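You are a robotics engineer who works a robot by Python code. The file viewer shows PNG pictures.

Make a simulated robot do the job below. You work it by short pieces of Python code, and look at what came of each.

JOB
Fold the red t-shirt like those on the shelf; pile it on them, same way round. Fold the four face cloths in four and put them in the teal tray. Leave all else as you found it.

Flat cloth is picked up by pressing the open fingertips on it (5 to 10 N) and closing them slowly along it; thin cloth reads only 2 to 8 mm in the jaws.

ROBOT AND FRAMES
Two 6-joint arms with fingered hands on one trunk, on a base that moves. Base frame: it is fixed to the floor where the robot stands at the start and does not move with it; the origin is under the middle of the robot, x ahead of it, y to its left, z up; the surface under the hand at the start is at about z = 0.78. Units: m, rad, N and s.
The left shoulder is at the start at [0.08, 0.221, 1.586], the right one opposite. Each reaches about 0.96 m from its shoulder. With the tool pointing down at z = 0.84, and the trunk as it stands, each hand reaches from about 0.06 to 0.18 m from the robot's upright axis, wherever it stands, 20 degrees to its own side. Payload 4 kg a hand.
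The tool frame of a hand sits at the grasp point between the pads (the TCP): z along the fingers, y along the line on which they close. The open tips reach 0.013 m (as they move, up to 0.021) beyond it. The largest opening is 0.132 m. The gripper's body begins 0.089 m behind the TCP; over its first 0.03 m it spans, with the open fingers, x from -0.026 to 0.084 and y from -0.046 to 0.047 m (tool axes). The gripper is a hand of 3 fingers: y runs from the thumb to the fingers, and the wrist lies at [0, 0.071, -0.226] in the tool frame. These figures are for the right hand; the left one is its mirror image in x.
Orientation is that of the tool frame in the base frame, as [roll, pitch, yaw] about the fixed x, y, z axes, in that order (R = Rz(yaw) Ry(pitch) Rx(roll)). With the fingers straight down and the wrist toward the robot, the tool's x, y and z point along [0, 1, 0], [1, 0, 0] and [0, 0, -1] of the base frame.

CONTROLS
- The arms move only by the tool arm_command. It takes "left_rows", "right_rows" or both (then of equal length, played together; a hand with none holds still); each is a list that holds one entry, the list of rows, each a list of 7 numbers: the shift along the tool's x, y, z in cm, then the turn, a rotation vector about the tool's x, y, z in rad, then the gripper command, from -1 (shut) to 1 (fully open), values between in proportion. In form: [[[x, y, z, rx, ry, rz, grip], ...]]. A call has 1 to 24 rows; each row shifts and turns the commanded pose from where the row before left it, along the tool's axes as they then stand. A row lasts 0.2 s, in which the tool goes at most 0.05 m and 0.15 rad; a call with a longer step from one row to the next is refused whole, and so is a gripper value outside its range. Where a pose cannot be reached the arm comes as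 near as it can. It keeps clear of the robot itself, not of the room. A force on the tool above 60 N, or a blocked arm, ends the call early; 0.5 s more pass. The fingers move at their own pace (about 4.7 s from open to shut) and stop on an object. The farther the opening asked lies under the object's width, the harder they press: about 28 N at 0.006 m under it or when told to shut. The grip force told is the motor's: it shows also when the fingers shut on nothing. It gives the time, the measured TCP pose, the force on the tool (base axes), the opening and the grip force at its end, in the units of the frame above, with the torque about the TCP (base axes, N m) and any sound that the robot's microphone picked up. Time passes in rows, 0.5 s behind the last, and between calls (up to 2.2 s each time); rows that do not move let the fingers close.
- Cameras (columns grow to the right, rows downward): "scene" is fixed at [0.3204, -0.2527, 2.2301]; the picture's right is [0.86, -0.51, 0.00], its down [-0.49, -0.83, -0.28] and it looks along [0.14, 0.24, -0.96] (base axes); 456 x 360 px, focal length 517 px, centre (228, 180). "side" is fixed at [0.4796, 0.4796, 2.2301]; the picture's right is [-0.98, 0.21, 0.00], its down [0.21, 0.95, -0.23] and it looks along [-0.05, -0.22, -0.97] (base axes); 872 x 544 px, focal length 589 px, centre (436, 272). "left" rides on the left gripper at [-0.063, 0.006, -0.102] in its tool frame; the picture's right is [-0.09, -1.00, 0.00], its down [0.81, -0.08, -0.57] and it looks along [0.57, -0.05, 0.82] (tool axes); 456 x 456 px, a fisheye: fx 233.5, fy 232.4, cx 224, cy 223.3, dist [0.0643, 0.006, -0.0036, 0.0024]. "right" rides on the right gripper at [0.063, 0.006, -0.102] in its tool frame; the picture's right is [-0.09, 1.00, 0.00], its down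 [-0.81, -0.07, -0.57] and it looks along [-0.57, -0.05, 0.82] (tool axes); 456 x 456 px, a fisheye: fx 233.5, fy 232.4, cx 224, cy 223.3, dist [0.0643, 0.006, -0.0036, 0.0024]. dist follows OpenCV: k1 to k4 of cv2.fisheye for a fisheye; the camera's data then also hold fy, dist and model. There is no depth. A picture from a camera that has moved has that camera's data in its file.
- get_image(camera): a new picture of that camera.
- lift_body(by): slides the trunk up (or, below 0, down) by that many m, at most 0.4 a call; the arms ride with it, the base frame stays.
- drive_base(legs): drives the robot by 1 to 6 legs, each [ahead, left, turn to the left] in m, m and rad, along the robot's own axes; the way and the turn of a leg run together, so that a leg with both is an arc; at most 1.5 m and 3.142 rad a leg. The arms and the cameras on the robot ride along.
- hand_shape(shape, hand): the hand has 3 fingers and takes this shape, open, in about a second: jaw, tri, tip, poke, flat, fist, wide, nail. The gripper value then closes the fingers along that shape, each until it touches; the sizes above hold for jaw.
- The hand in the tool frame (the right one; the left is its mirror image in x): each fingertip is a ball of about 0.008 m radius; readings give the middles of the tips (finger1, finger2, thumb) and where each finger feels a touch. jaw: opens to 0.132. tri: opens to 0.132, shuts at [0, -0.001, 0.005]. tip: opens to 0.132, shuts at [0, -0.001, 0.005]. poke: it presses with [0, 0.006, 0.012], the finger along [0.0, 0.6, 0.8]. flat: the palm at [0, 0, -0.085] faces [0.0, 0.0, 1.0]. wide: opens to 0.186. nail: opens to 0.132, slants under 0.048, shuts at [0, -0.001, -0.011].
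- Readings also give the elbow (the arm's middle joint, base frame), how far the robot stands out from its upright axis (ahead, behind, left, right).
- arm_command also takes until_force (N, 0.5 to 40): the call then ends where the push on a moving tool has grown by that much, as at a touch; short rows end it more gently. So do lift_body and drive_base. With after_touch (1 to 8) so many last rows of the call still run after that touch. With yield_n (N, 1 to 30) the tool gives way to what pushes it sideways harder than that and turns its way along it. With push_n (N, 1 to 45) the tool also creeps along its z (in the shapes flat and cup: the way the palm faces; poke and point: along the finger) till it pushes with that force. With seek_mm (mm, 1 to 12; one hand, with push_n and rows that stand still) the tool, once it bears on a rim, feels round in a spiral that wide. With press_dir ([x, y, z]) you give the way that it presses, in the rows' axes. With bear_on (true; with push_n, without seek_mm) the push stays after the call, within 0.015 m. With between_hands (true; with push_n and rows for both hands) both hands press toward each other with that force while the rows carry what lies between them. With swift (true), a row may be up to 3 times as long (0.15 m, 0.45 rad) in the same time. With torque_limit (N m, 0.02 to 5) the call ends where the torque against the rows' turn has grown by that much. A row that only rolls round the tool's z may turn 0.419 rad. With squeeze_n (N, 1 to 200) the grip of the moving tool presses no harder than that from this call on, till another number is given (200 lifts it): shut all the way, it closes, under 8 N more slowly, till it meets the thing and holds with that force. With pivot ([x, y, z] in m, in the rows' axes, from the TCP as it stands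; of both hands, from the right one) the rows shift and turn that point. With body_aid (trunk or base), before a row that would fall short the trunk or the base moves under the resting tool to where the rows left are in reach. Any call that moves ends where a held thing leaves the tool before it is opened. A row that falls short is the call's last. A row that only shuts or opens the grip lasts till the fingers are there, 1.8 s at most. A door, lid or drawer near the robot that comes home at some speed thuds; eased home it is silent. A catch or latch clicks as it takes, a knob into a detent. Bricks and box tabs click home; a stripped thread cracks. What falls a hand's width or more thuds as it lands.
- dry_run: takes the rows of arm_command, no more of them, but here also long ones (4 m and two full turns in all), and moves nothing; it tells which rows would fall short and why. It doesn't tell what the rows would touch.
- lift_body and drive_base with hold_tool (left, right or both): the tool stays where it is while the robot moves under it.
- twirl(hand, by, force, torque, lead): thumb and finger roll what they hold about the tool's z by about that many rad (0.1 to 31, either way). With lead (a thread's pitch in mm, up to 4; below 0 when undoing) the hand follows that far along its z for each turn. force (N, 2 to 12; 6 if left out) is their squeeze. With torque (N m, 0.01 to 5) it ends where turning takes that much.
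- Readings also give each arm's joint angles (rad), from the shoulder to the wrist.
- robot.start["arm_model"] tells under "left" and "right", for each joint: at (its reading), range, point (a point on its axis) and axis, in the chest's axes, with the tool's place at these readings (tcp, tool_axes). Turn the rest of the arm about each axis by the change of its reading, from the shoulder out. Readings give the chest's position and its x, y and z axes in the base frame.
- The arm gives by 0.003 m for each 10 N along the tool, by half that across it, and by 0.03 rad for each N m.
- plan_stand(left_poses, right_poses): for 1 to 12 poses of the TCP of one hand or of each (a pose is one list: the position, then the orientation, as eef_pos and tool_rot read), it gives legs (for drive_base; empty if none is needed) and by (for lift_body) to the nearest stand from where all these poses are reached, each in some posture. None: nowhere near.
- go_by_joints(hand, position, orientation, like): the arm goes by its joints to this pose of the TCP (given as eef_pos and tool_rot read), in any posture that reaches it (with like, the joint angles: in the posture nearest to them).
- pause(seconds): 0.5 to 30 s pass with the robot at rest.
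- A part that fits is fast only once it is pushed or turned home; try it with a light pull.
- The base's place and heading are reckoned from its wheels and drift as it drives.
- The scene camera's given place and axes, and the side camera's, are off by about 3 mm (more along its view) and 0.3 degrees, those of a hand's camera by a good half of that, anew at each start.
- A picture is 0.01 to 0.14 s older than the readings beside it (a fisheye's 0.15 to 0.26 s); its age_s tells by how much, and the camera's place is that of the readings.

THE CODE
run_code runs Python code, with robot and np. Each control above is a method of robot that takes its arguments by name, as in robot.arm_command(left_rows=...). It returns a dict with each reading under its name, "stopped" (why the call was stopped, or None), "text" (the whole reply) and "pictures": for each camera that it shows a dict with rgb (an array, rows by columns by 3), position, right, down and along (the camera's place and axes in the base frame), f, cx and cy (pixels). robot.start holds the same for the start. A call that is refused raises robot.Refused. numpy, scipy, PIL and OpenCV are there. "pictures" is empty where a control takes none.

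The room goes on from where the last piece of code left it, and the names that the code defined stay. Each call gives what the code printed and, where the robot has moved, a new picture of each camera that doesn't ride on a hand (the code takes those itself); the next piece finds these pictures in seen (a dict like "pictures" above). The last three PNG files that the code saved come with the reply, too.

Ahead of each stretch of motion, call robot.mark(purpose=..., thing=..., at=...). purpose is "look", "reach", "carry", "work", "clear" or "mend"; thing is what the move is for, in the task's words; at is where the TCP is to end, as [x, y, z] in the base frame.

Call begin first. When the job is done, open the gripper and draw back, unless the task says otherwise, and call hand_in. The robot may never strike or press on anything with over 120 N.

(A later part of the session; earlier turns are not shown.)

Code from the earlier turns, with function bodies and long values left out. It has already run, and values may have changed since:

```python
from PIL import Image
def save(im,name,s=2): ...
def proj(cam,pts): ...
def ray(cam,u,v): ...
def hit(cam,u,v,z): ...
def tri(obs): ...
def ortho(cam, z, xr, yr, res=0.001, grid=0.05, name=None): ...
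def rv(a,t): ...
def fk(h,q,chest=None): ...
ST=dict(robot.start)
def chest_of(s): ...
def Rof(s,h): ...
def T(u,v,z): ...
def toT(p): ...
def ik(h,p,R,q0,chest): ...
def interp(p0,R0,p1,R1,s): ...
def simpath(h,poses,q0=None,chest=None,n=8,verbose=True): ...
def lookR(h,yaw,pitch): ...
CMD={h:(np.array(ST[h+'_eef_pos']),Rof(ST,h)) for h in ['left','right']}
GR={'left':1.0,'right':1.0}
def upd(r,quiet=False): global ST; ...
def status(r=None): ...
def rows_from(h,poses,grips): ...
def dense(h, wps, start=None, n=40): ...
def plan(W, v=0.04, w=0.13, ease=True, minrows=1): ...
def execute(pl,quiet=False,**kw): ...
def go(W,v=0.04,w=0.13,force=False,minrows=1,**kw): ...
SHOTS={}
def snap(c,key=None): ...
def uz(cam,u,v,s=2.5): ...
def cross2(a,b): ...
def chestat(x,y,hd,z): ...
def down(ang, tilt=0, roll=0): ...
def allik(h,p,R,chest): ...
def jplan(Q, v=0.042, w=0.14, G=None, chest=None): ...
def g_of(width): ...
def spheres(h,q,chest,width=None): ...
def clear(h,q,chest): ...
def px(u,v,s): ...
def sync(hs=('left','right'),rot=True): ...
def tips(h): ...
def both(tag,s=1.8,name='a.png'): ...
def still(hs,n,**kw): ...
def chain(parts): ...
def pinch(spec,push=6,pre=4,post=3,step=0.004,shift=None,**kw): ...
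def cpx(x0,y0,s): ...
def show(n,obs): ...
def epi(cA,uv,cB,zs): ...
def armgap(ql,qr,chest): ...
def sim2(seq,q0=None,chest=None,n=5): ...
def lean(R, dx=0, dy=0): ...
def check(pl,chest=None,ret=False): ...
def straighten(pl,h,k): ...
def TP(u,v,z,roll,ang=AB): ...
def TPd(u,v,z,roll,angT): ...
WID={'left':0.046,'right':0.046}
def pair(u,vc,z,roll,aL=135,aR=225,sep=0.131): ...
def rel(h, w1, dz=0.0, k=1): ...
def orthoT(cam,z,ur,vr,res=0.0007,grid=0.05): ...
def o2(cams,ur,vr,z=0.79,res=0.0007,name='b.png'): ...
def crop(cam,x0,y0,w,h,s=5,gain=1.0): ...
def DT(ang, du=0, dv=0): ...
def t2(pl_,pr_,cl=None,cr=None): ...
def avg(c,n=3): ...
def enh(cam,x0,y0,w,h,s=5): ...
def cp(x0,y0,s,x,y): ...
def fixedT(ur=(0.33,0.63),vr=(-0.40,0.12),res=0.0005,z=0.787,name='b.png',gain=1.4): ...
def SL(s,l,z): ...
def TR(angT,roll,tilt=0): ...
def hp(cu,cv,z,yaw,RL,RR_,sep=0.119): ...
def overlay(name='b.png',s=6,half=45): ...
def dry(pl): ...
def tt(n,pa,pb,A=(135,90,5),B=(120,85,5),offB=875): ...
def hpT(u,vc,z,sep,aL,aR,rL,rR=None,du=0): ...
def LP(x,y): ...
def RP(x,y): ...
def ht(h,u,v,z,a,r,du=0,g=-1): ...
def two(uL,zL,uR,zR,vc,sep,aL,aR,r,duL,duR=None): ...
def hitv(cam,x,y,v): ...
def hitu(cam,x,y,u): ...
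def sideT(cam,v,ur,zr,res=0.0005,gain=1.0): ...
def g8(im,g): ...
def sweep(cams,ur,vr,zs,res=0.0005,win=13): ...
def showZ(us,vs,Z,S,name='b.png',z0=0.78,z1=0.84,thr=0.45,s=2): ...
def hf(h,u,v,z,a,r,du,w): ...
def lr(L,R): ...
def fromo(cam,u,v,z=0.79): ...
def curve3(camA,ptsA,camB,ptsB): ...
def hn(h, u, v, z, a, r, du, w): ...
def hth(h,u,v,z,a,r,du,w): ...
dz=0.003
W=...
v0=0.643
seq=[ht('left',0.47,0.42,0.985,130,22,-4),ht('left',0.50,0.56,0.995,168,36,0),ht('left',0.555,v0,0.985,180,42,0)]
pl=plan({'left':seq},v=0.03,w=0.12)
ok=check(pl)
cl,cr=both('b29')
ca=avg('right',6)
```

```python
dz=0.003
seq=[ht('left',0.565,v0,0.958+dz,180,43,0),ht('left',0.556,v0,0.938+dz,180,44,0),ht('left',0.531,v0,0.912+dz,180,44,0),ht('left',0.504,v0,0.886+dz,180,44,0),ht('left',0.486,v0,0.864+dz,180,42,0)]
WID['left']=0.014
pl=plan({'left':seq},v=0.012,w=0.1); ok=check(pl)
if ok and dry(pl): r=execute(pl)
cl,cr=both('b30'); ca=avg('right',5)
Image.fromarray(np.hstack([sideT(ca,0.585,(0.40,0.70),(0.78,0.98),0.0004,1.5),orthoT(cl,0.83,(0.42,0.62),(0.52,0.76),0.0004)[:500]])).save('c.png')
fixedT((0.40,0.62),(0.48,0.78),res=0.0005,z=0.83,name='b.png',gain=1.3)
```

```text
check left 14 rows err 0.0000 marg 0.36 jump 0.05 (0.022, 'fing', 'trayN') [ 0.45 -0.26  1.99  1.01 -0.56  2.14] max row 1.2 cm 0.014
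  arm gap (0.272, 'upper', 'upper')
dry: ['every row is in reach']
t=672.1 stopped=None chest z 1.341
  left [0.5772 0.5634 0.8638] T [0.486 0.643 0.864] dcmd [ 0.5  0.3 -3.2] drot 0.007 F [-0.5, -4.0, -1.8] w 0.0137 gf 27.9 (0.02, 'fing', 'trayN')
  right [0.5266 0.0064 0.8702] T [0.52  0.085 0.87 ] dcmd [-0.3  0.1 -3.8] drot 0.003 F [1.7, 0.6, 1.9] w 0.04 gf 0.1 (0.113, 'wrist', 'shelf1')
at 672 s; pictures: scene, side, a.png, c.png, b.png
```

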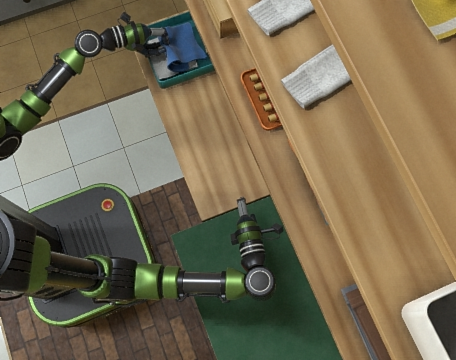

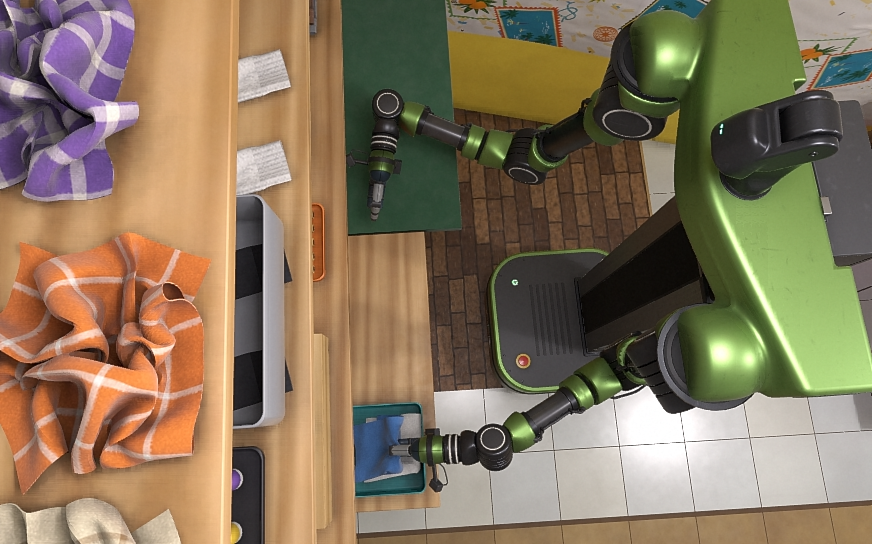

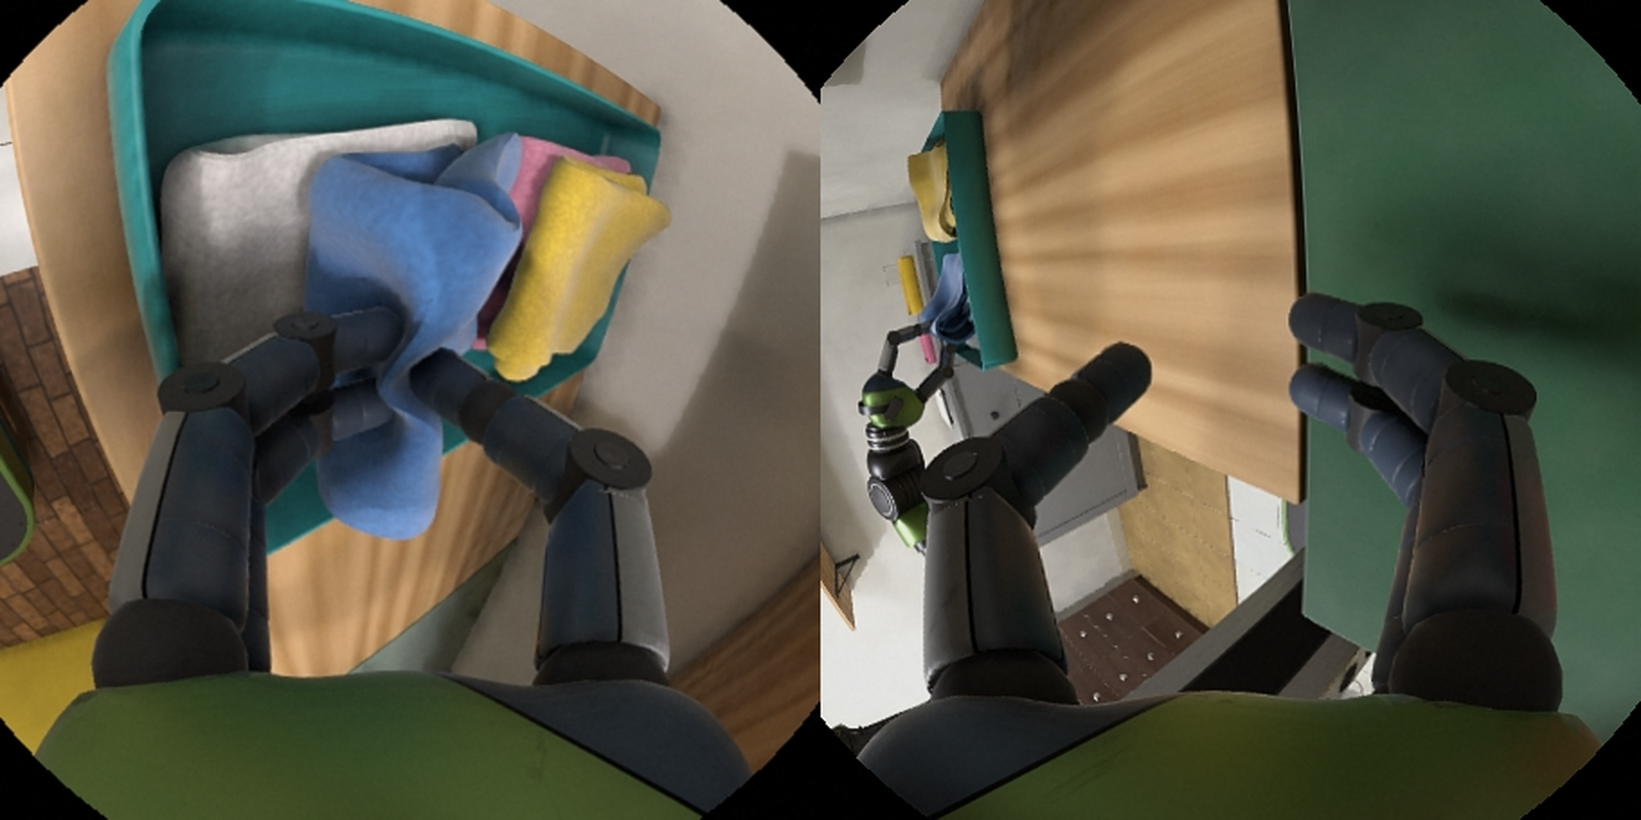

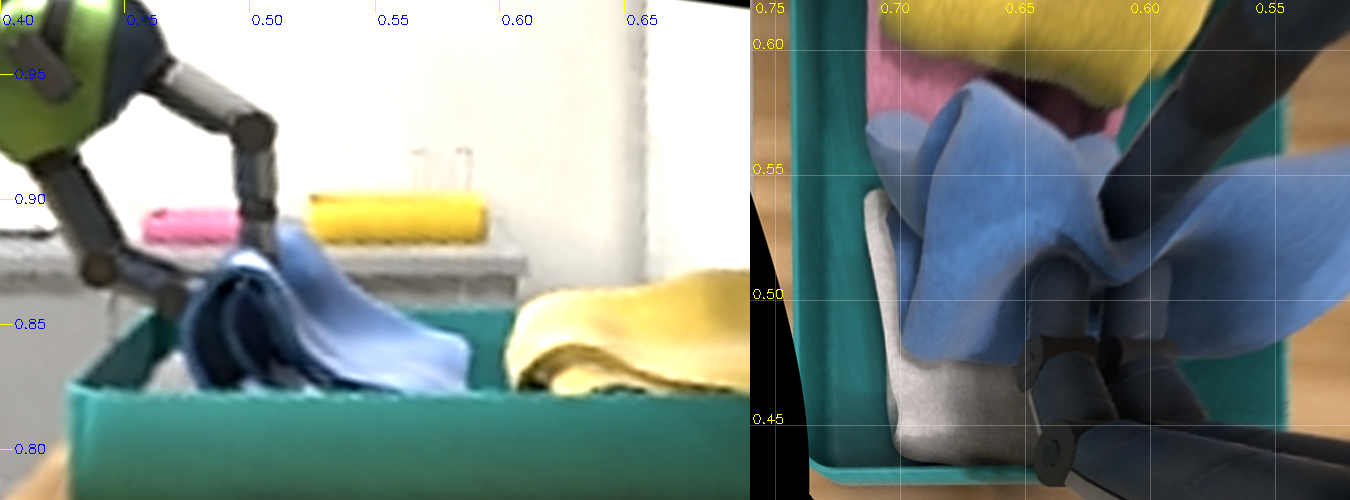

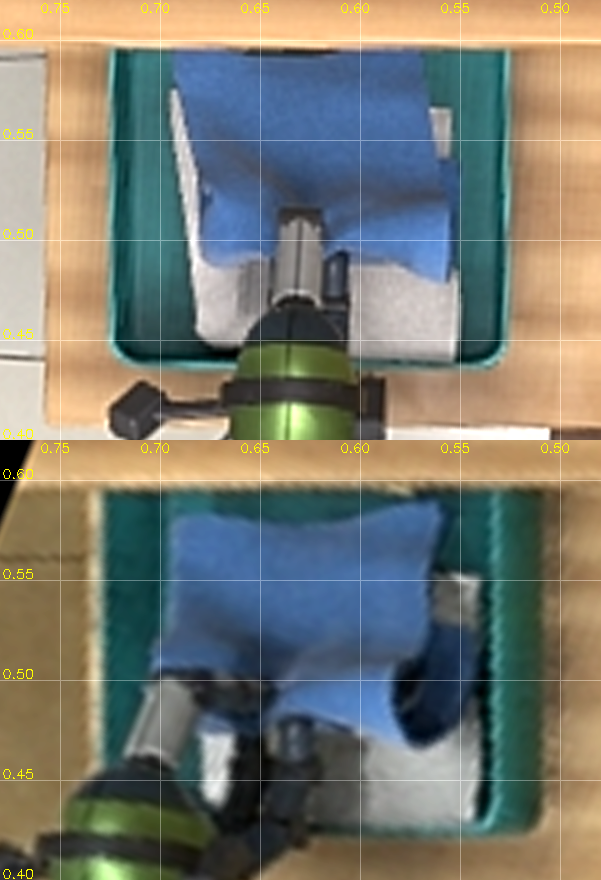

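```python
W0={'left':[ht('left',0.475,v0+0.003,0.860+dz,180,42,0)]}
sv=dict(CMD); CMD['left']=W0['left'][0][:2]
W1={'left':[rel('left',0.044,dz=0.001,k=-0.9)]}; CMD.update(sv)
p1,R1,g1=W1['left'][0]
W2={'left':[(p1+T(-0.02,0,0.007),R1,g_of(0.047)),(p1+T(-0.042,0,0.018),R1,g_of(0.047)),ht('left',0.46,v0-0.02,0.94,172,34,0,g_of(0.047))]}
pl=chain([(W0,dict(v=0.006,w=0.1)),(W1,dict(v=0.01,w=0.1,minrows=7)),(W2,dict(v=0.014,w=0.1))])
gaps=[]
for (p,R),g in zip(*pl['left']):
    w=max(0.014,(g+1)/2*0.132); f=toT(p+R@np.array([0,w/2+(0.004 if w<0.016 else 0.008),0.004]))-[0,0,dz]
    gaps.append(np.hypot(max(0,0.43-f[0],f[0]-0.441),max(0,f[2]-0.832))-0.008)
print(min(gaps)); WID['left']=0.025
robot.mark(purpose='clear',thing='blue face cloth',at=[float(x) for x in W2['left'][-1][0]])
if check(pl) and min(gaps)>0.01:
    r=execute(pl); WID['left']=0.047
    cl,cr=both('b31'); ca=avg('right',5)
    Image.fromarray(np.hstack([sideT(ca,0.585,(0.40,0.70),(0.78,0.98),0.0004,1.5),orthoT(cl,0.83,(0.42,0.62),(0.52,0.76),0.0004)[:500]])).save('c.png')
    fixedT((0.40,0.62),(0.48,0.78),res=0.0005,z=0.83,name='b.png',gain=1.3)
```

```text
0.01320486594413878
check left 20 rows err 0.0000 marg 0.32 jump 0.08 (0.01, 'tip', 'trayN') [ 0.48 -0.2   2.24  0.76 -0.97  2.45] max row 1.3 cm 0.045
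  arm gap (0.272, 'upper', 'upper')
t=676.6 stopped=None chest z 1.341
  left [0.5484 0.5482 0.9363] T [0.46  0.624 0.936] dcmd [ 0.4  1.  -3.7] drot 0.003 F [-0.9, -3.0, -2.2] w 0.0464 gf 0.0 (0.074, 'tip', 'trayN')
  right [0.5266 0.0064 0.8703] T [0.52  0.085 0.87 ] dcmd [-0.3  0.1 -3.7] drot 0.003 F [1.6, 0.6, 2.0] w 0.04 gf 0.1 (0.113, 'wrist', 'shelf1')
at 677 s; pictures: scene, side, a.png, c.png, b.png
```

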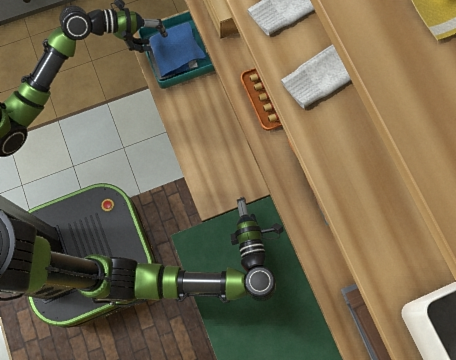

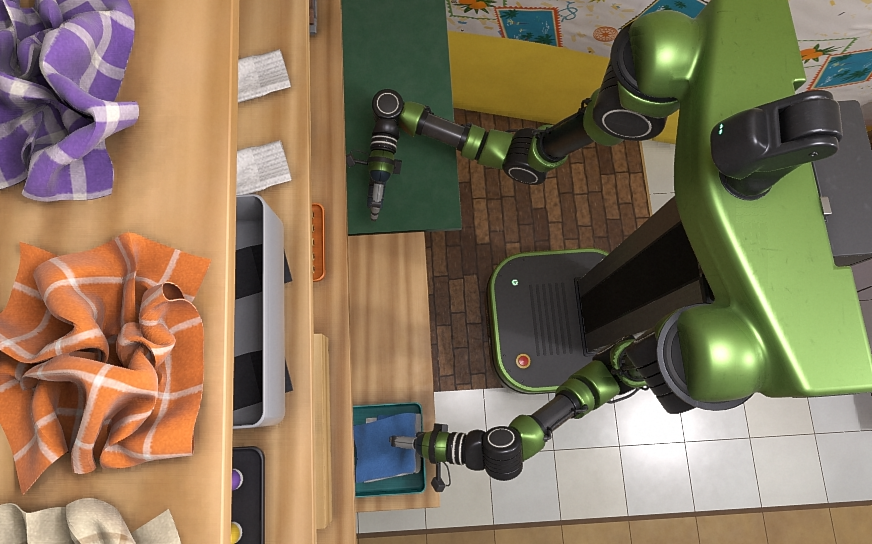

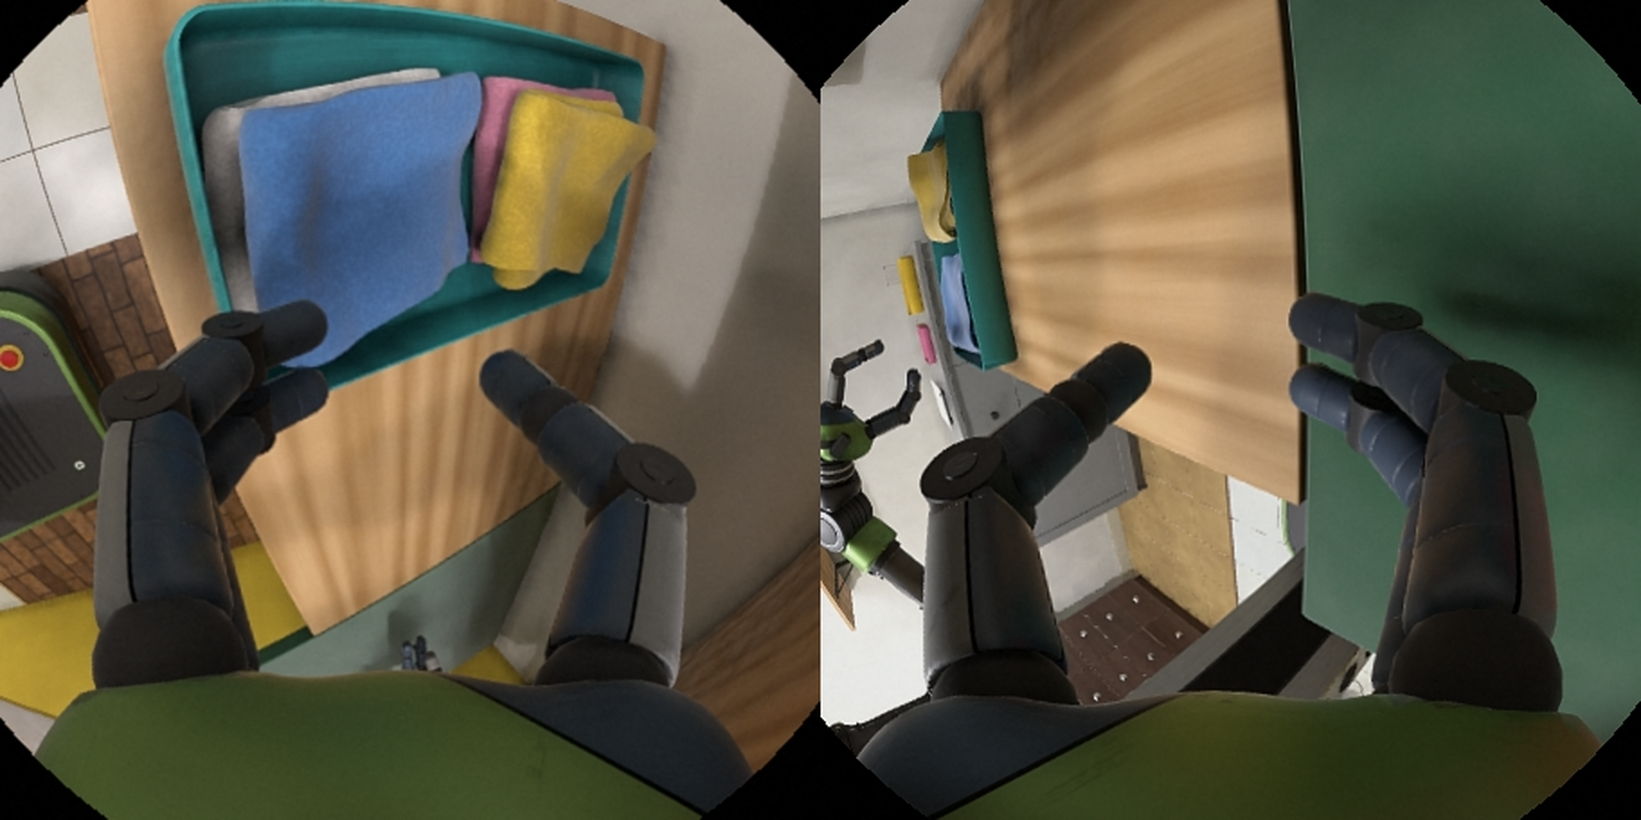

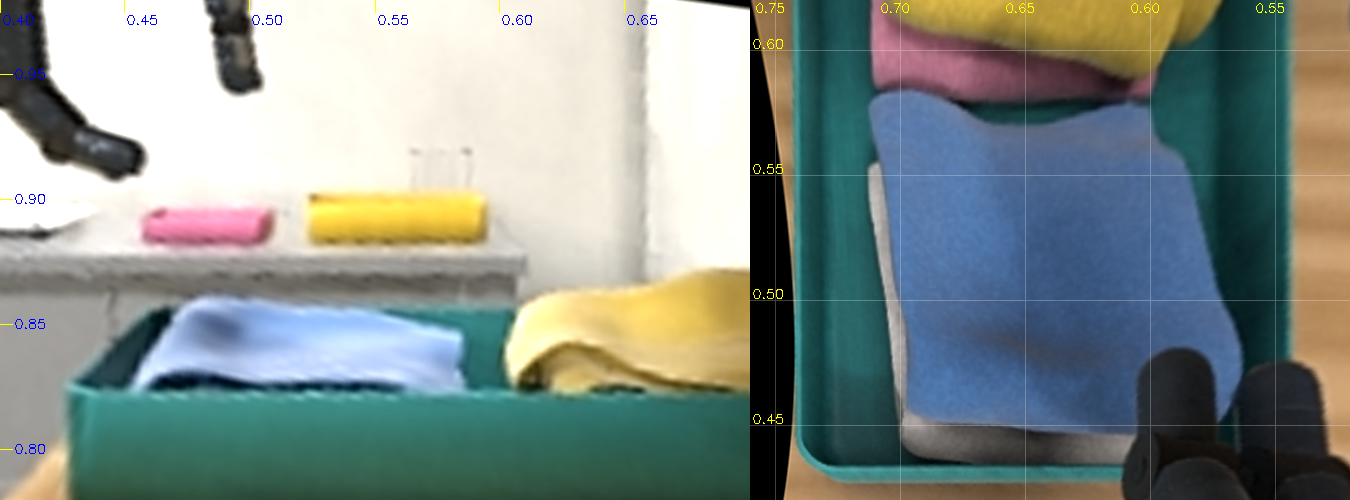

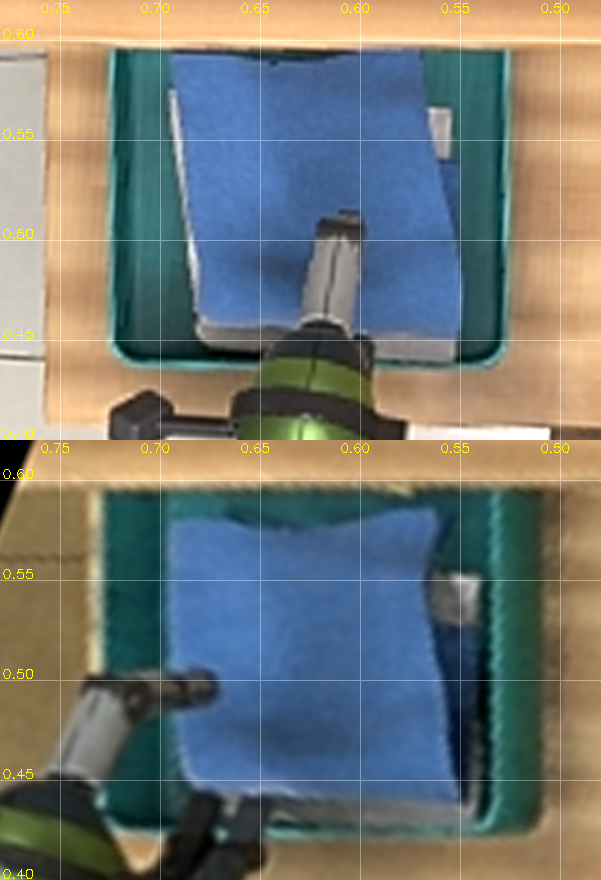

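```python
S1=avg('side',12); S2=avg('scene',12)
im=np.hstack([orthoT(S1,0.82,(0.42,0.61),(0.51,0.66),0.00025),orthoT(S2,0.82,(0.41,0.60),(0.51,0.66),0.00025)])
Image.fromarray(g8(im,1.7)).save('a.png')
def gam(im,g=0.55): return (255*(np.clip(im,0,255)/255.)**g).astype(np.uint8)
Image.fromarray(np.hstack([gam(sideT(SHOTS['Rb29'],0.585,(0.52,0.65),(0.83,1.0),0.0002)),gam(sideT(SHOTS['Rb30'],0.585,(0.44,0.62),(0.79,0.96),0.0002))])).save('b.png')
Image.fromarray(gam(sideT(avg('right',10),0.585,(0.42,0.64),(0.80,0.88),0.00015))).save('c.png')
```

```text
Traceback (most recent call last):
  File "code288", line 5, in <module>
    Image.fromarray(np.hstack([gam(sideT(SHOTS['Rb29'],0.585,(0.52,0.65),(0.83,1.0),0.0002)),gam(sideT(SHOTS['Rb30'],0.585,(0.44,0.62),(0.79,0.96),0.0002))])).save('b.png')
                    ~~~~~~~~~^^^^^^^^^^^^^^^^^^^^^^^^^^^^^^^^^^^^^^^^^^^^^^^^^^^^^^^^^^^^^^^^^^^^^^^^^^^^^^^^^^^^^^^^^^^^^^^^^^^^^^^^^^^^^^^^^^^^^^^^^^^^^^^^
ValueError: all the input array dimensions except for the concatenation axis must match exactly, but along dimension 0, the array at index 0 has size 851 and the array at index 1 has size 850
at 677 s; pictures: a.png
```

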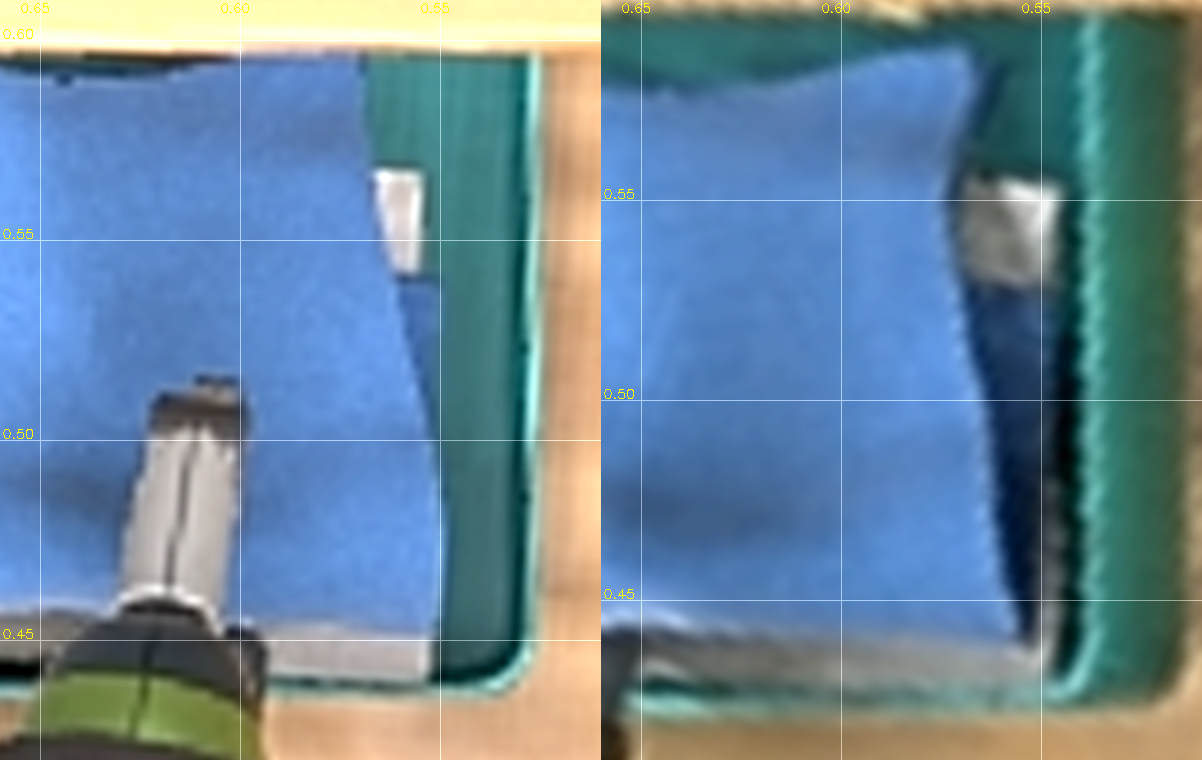

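```python
Image.fromarray(np.hstack([gam(sideT(SHOTS['Rb29'],0.585,(0.52,0.65),(0.83,1.0),0.0002))[:850],gam(sideT(SHOTS['Rb30'],0.585,(0.44,0.62),(0.79,0.96),0.0002))[:850]])).save('b.png')
Image.fromarray(gam(sideT(avg('right',10),0.585,(0.42,0.64),(0.80,0.88),0.00015))).save('c.png')
Image.fromarray(np.hstack([gam(crop(SHOTS['Lb25'],180,130,100,110,8),0.6),gam(crop(SHOTS['Lb30'],150,55,150,110,8),0.6)])).save('a.png')
```

```text
at 677 s; pictures: b.png, c.png, a.png
```

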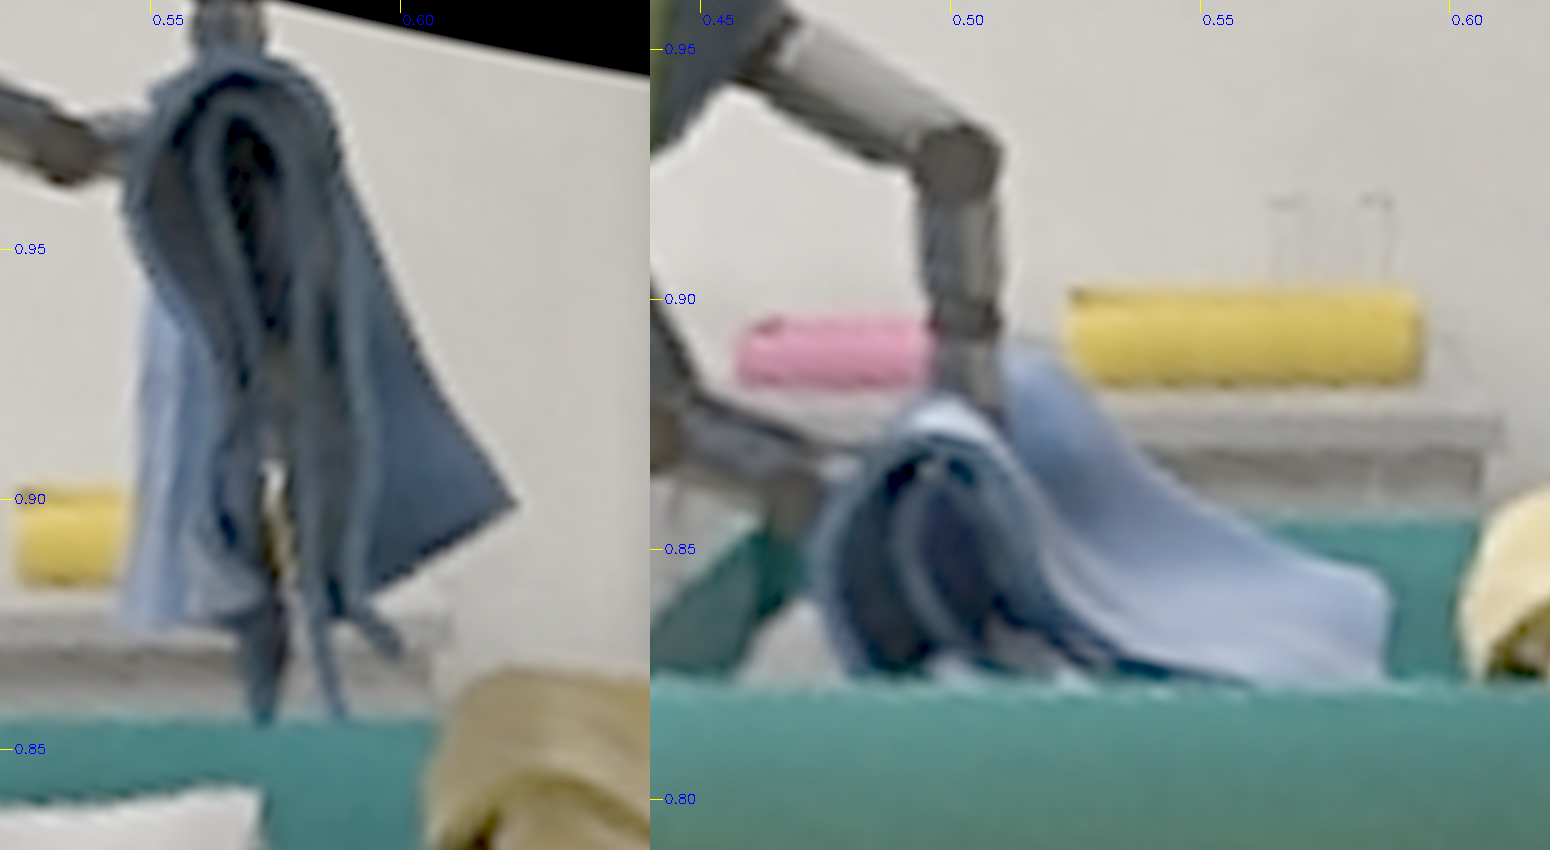

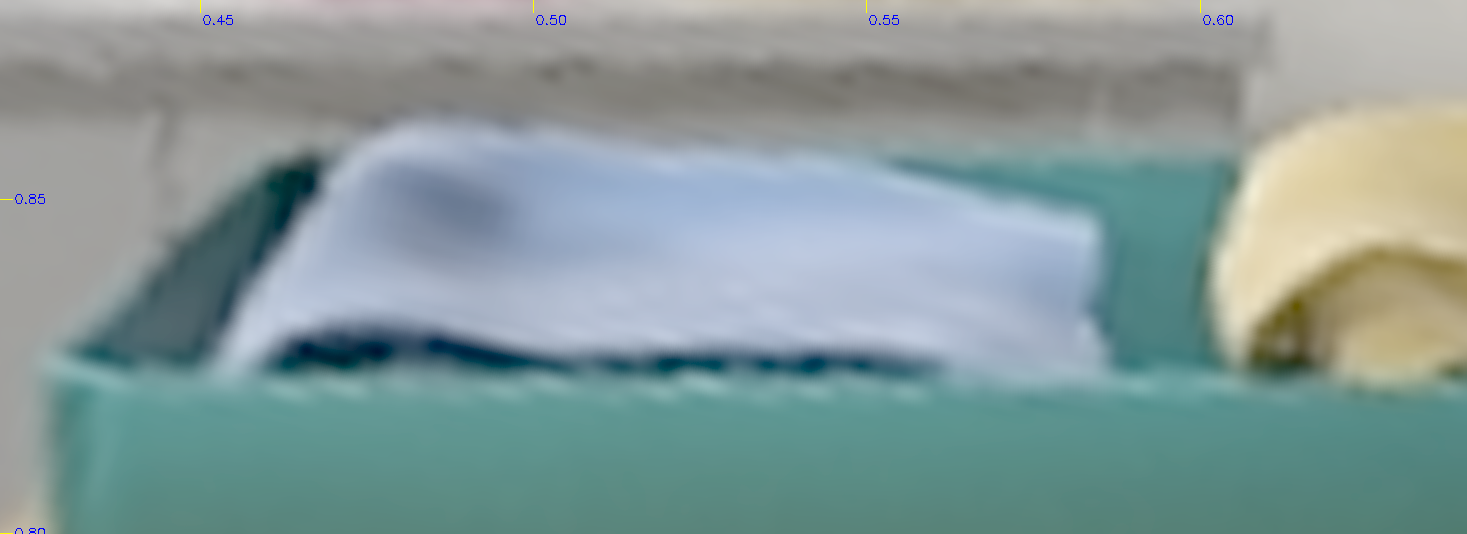

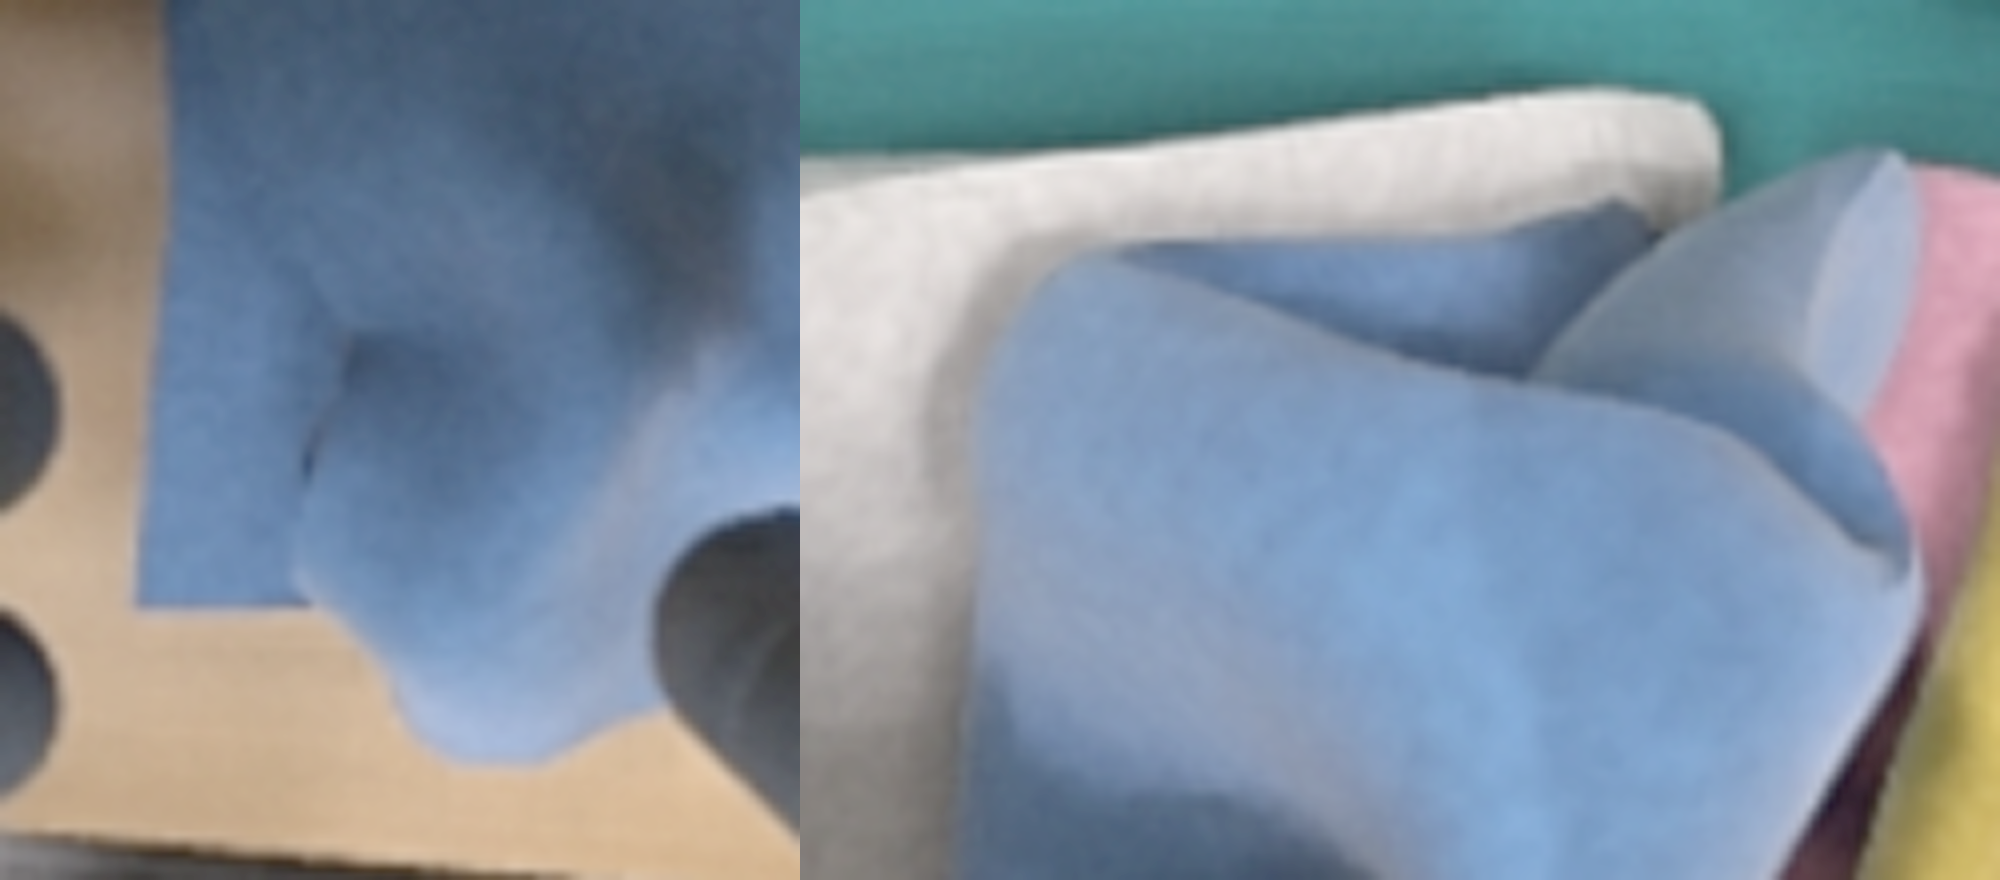

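```python
robot.mark(purpose='mend',thing='blue face cloth',at=[float(x) for x in T(0.57,0.625,0.83)])
r=robot.hand_shape(shape='poke',hand='left'); upd(r); print(r['text'][:1500]); print(ST['left_fingertips'])
cl,cr=both('b32'); ca=avg('right',5)
Image.fromarray(gam(sideT(ca,0.624,(0.36,0.66),(0.80,1.02),0.0003),0.7)).save('c.png')
```

```text
t=678.2 stopped=None chest z 1.341
  left [0.5486 0.5481 0.9364] T [0.46  0.624 0.936] dcmd [ 0.6  0.9 -3.6] drot 0.003 F [-1.1, -3.0, -1.8] w 0.0 gf 0.0 (0.067, 'tip', 'trayN')
  right [0.5266 0.0064 0.8703] T [0.52  0.085 0.87 ] dcmd [-0.3  0.1 -3.7] drot 0.003 F [1.8, 0.5, 1.5] w 0.04 gf 0.0 (0.113, 'wrist', 'shelf1')
time_s: 678.2
left_eef_pos: [0.5486, 0.5481, 0.9364]
left_tool_rot: [-2.548, 0.001, -1.858]
left_force: [-1.1, -3.0, -1.8]
left_wrist_torque: [0.3, -0.23, 0.42]
left_gripper_width: 0.0
left_grip_force: 0.0
left_shape: poke
left_fingertips: [[-0.012, 0.0125, -0.0199], [0.0123, 0.013, -0.0202], [0.0008, 0.0233, -0.0129]]
left_joint angles: [0.485, -0.208, 0.0, 2.239, 0.771, -0.965, 2.433]
left_elbow: [0.066, 0.489, 0.967]
right_eef_pos: [0.5266, 0.0064, 0.8703]
right_tool_rot: [-2.385, -0.176, -0.291]
right_force: [1.8, 0.5, 1.5]
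right_wrist_torque: [-0.24, 0.22, 0.16]
right_gripper_width: 0.04
right_grip_force: 0.0
right_shape: jaw
right_fingertips: [[0.0118, 0.0278, 0.005], [-0.0129, 0.0283, 0.0044], [-0.0002, -0.0289, 0.0033]]
right_joint angles: [0.424, 0.248, 0.0, 1.429, 1.478, -1.827, 1.471]
right_elbow: [0.155, -0.003, 0.987]
trunk travel left (down, up): [-0.594, 0.246]
robot x, y, heading: [-0.0045, 0.296, -0.135]
stands out: [0.62, 0.29, 0.42, 0.47]
chest position: [-0.0021, 0.2941, 1.3413]
chest axes: [[0.9911, -0.1328, -0.0018], [0.1328, 0.9911, 0.0002], [0.0018, -0.0005, 1.0]]
[[-0.012, 0.0125, -0.0199], [0.0123, 0.013, -0.0202], [0.0008, 0.0233, -0.0129]]
at 678 s; pictures: scene, side, a.png, c.png
```

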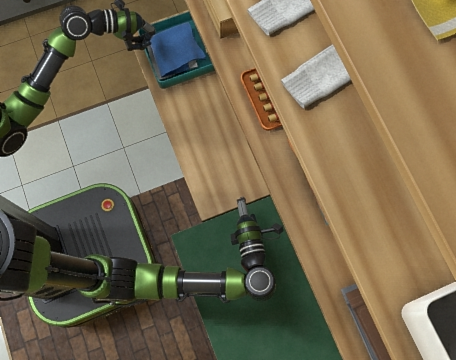

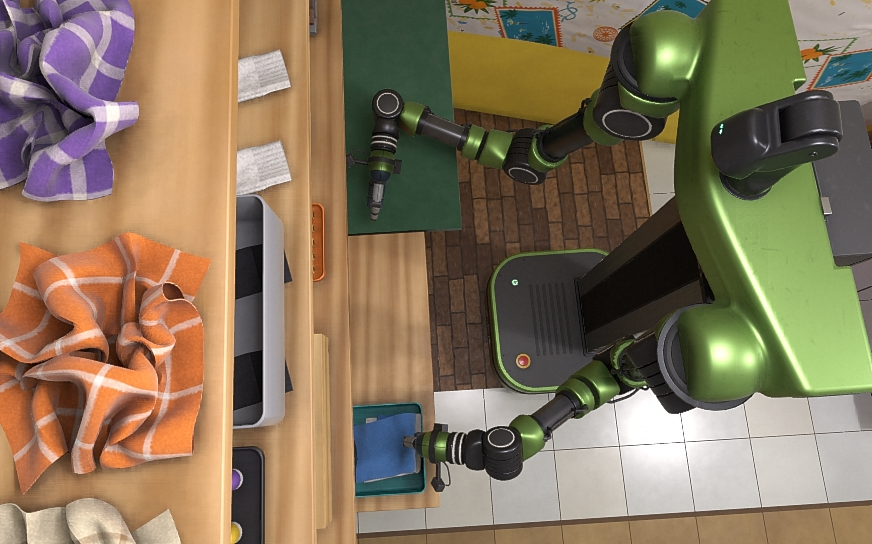

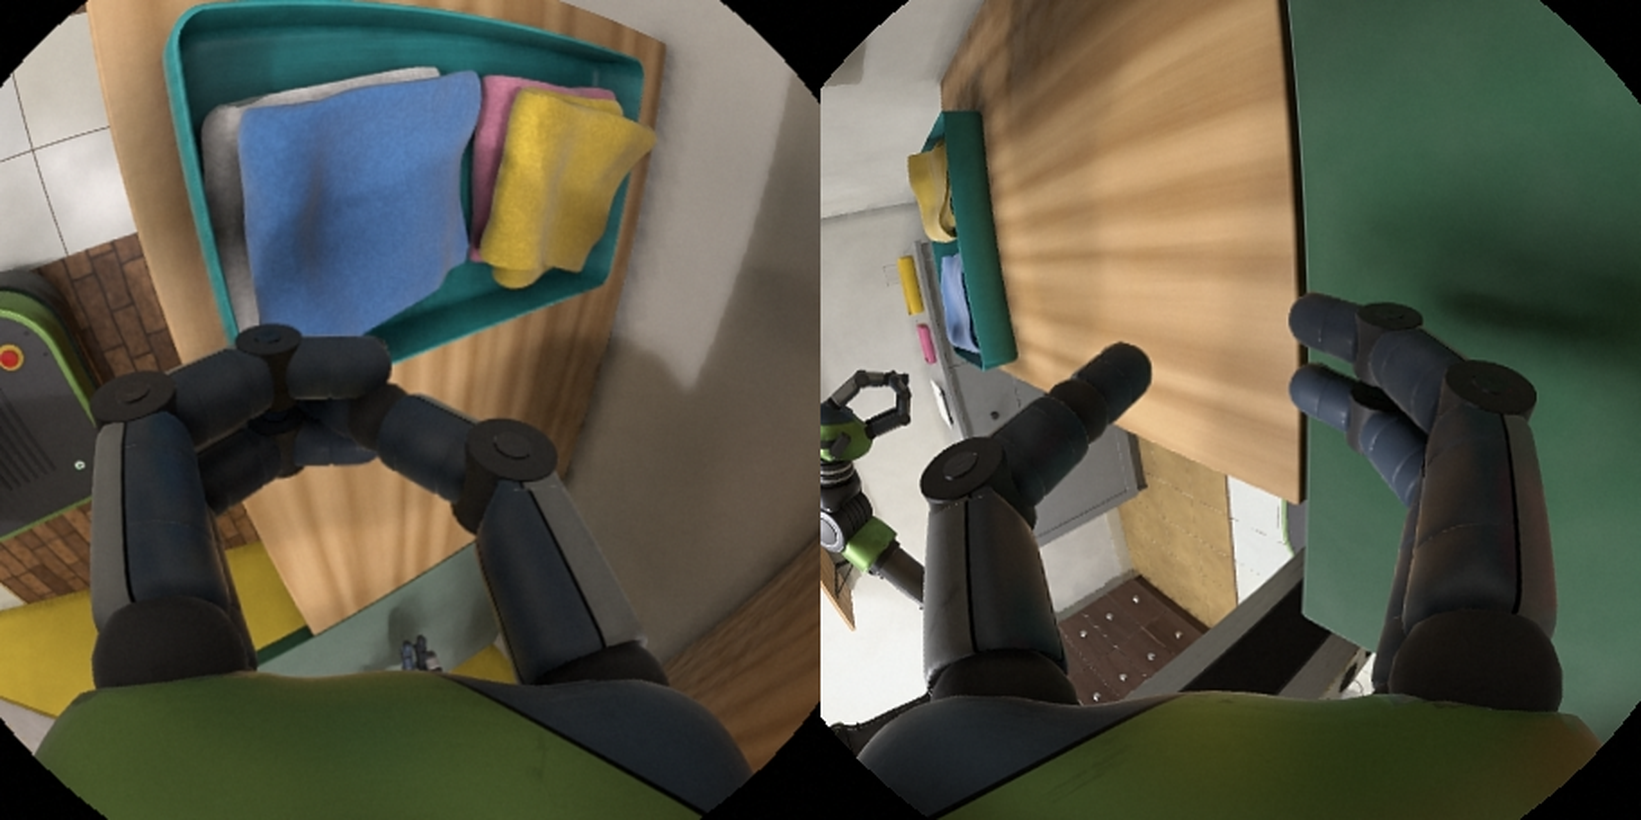

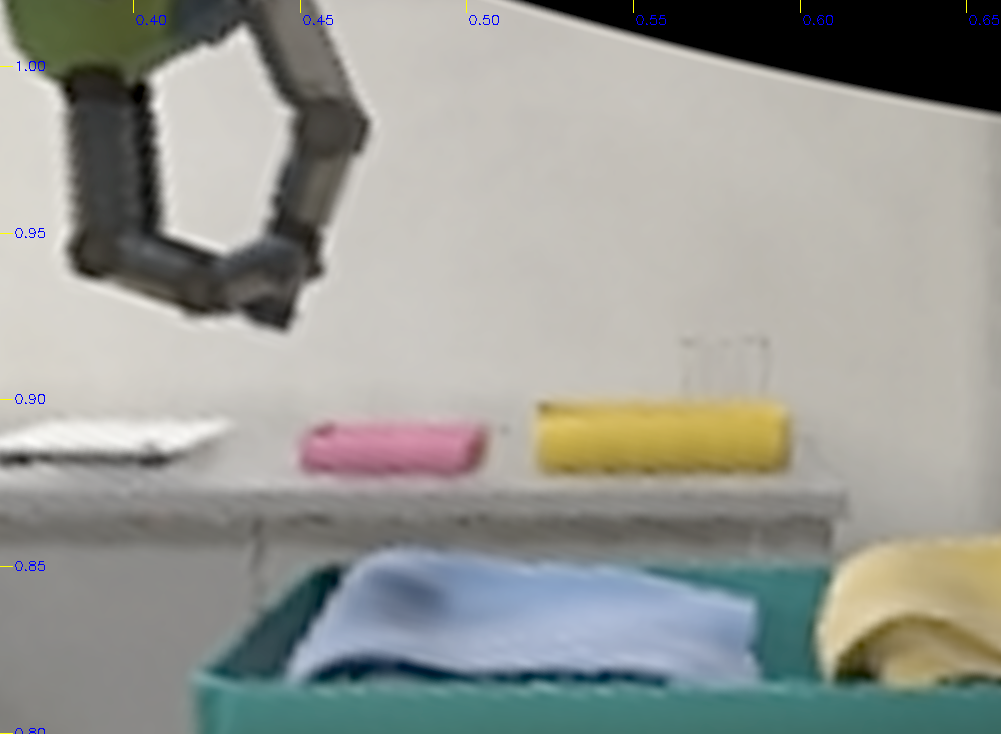

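```python
GR['left']=1.0; WID['left']=0.005
sync(['left'])
W={'left':[ht('left',0.54,0.624,0.92,177,28,0,1.0),ht('left',0.598,0.622,0.878,180,22,0,1.0)]}
pl=plan(W,v=0.025,w=0.1)
if check(pl) and dry(pl):
    r=execute(pl); print(ST['left_fingertips'],np.round(toT(tips('left')),4))
    cl,cr=both('b33'); ca=avg('right',5); BL5=avg('left',5)
    Image.fromarray(gam(sideT(ca,0.624,(0.42,0.70),(0.80,0.98),0.0003),0.7)).save('c.png')
    Image.fromarray(g8(np.hstack([orthoT(BL5,0.825,(0.48,0.68),(0.53,0.75),0.0003),orthoT(SHOTS['Lb32'],0.825,(0.48,0.68),(0.53,0.75),0.0003)]),1.5)).save('b.png')
```

```text
check left 8 rows err 0.0000 marg 0.17 jump 0.09 (0.065, 'tip', 'trayR') [ 0.23  0.17  1.76  0.29 -0.88  2.83] max row 2.2 cm 0.036
  arm gap (0.272, 'upper', 'upper')
dry: ['every row is in reach']
t=680.4 stopped=None chest z 1.341
  left [0.6843 0.5247 0.8777] T [0.598 0.621 0.878] dcmd [ 0.  -0.9 -0.3] drot 0.006 F [-0.6, -1.8, -1.0] w 0.0 gf 0.0 (0.065, 'tip', 'trayR')
  right [0.5265 0.0065 0.8704] T [0.52  0.085 0.87 ] dcmd [-0.4  0.2 -3.6] drot 0.005 F [1.7, 0.5, 1.7] w 0.04 gf 0.1 (0.113, 'wrist', 'shelf1')
[[-0.0127, 0.0146, -0.0243], [0.0116, 0.0155, -0.0241], [-0.0003, 0.0249, -0.0182]] [[0.5756 0.634  0.8948]
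 [0.5748 0.6097 0.8943]
 [0.5683 0.6216 0.8853]]
at 680 s; pictures: scene, side, a.png, c.png, b.png
```

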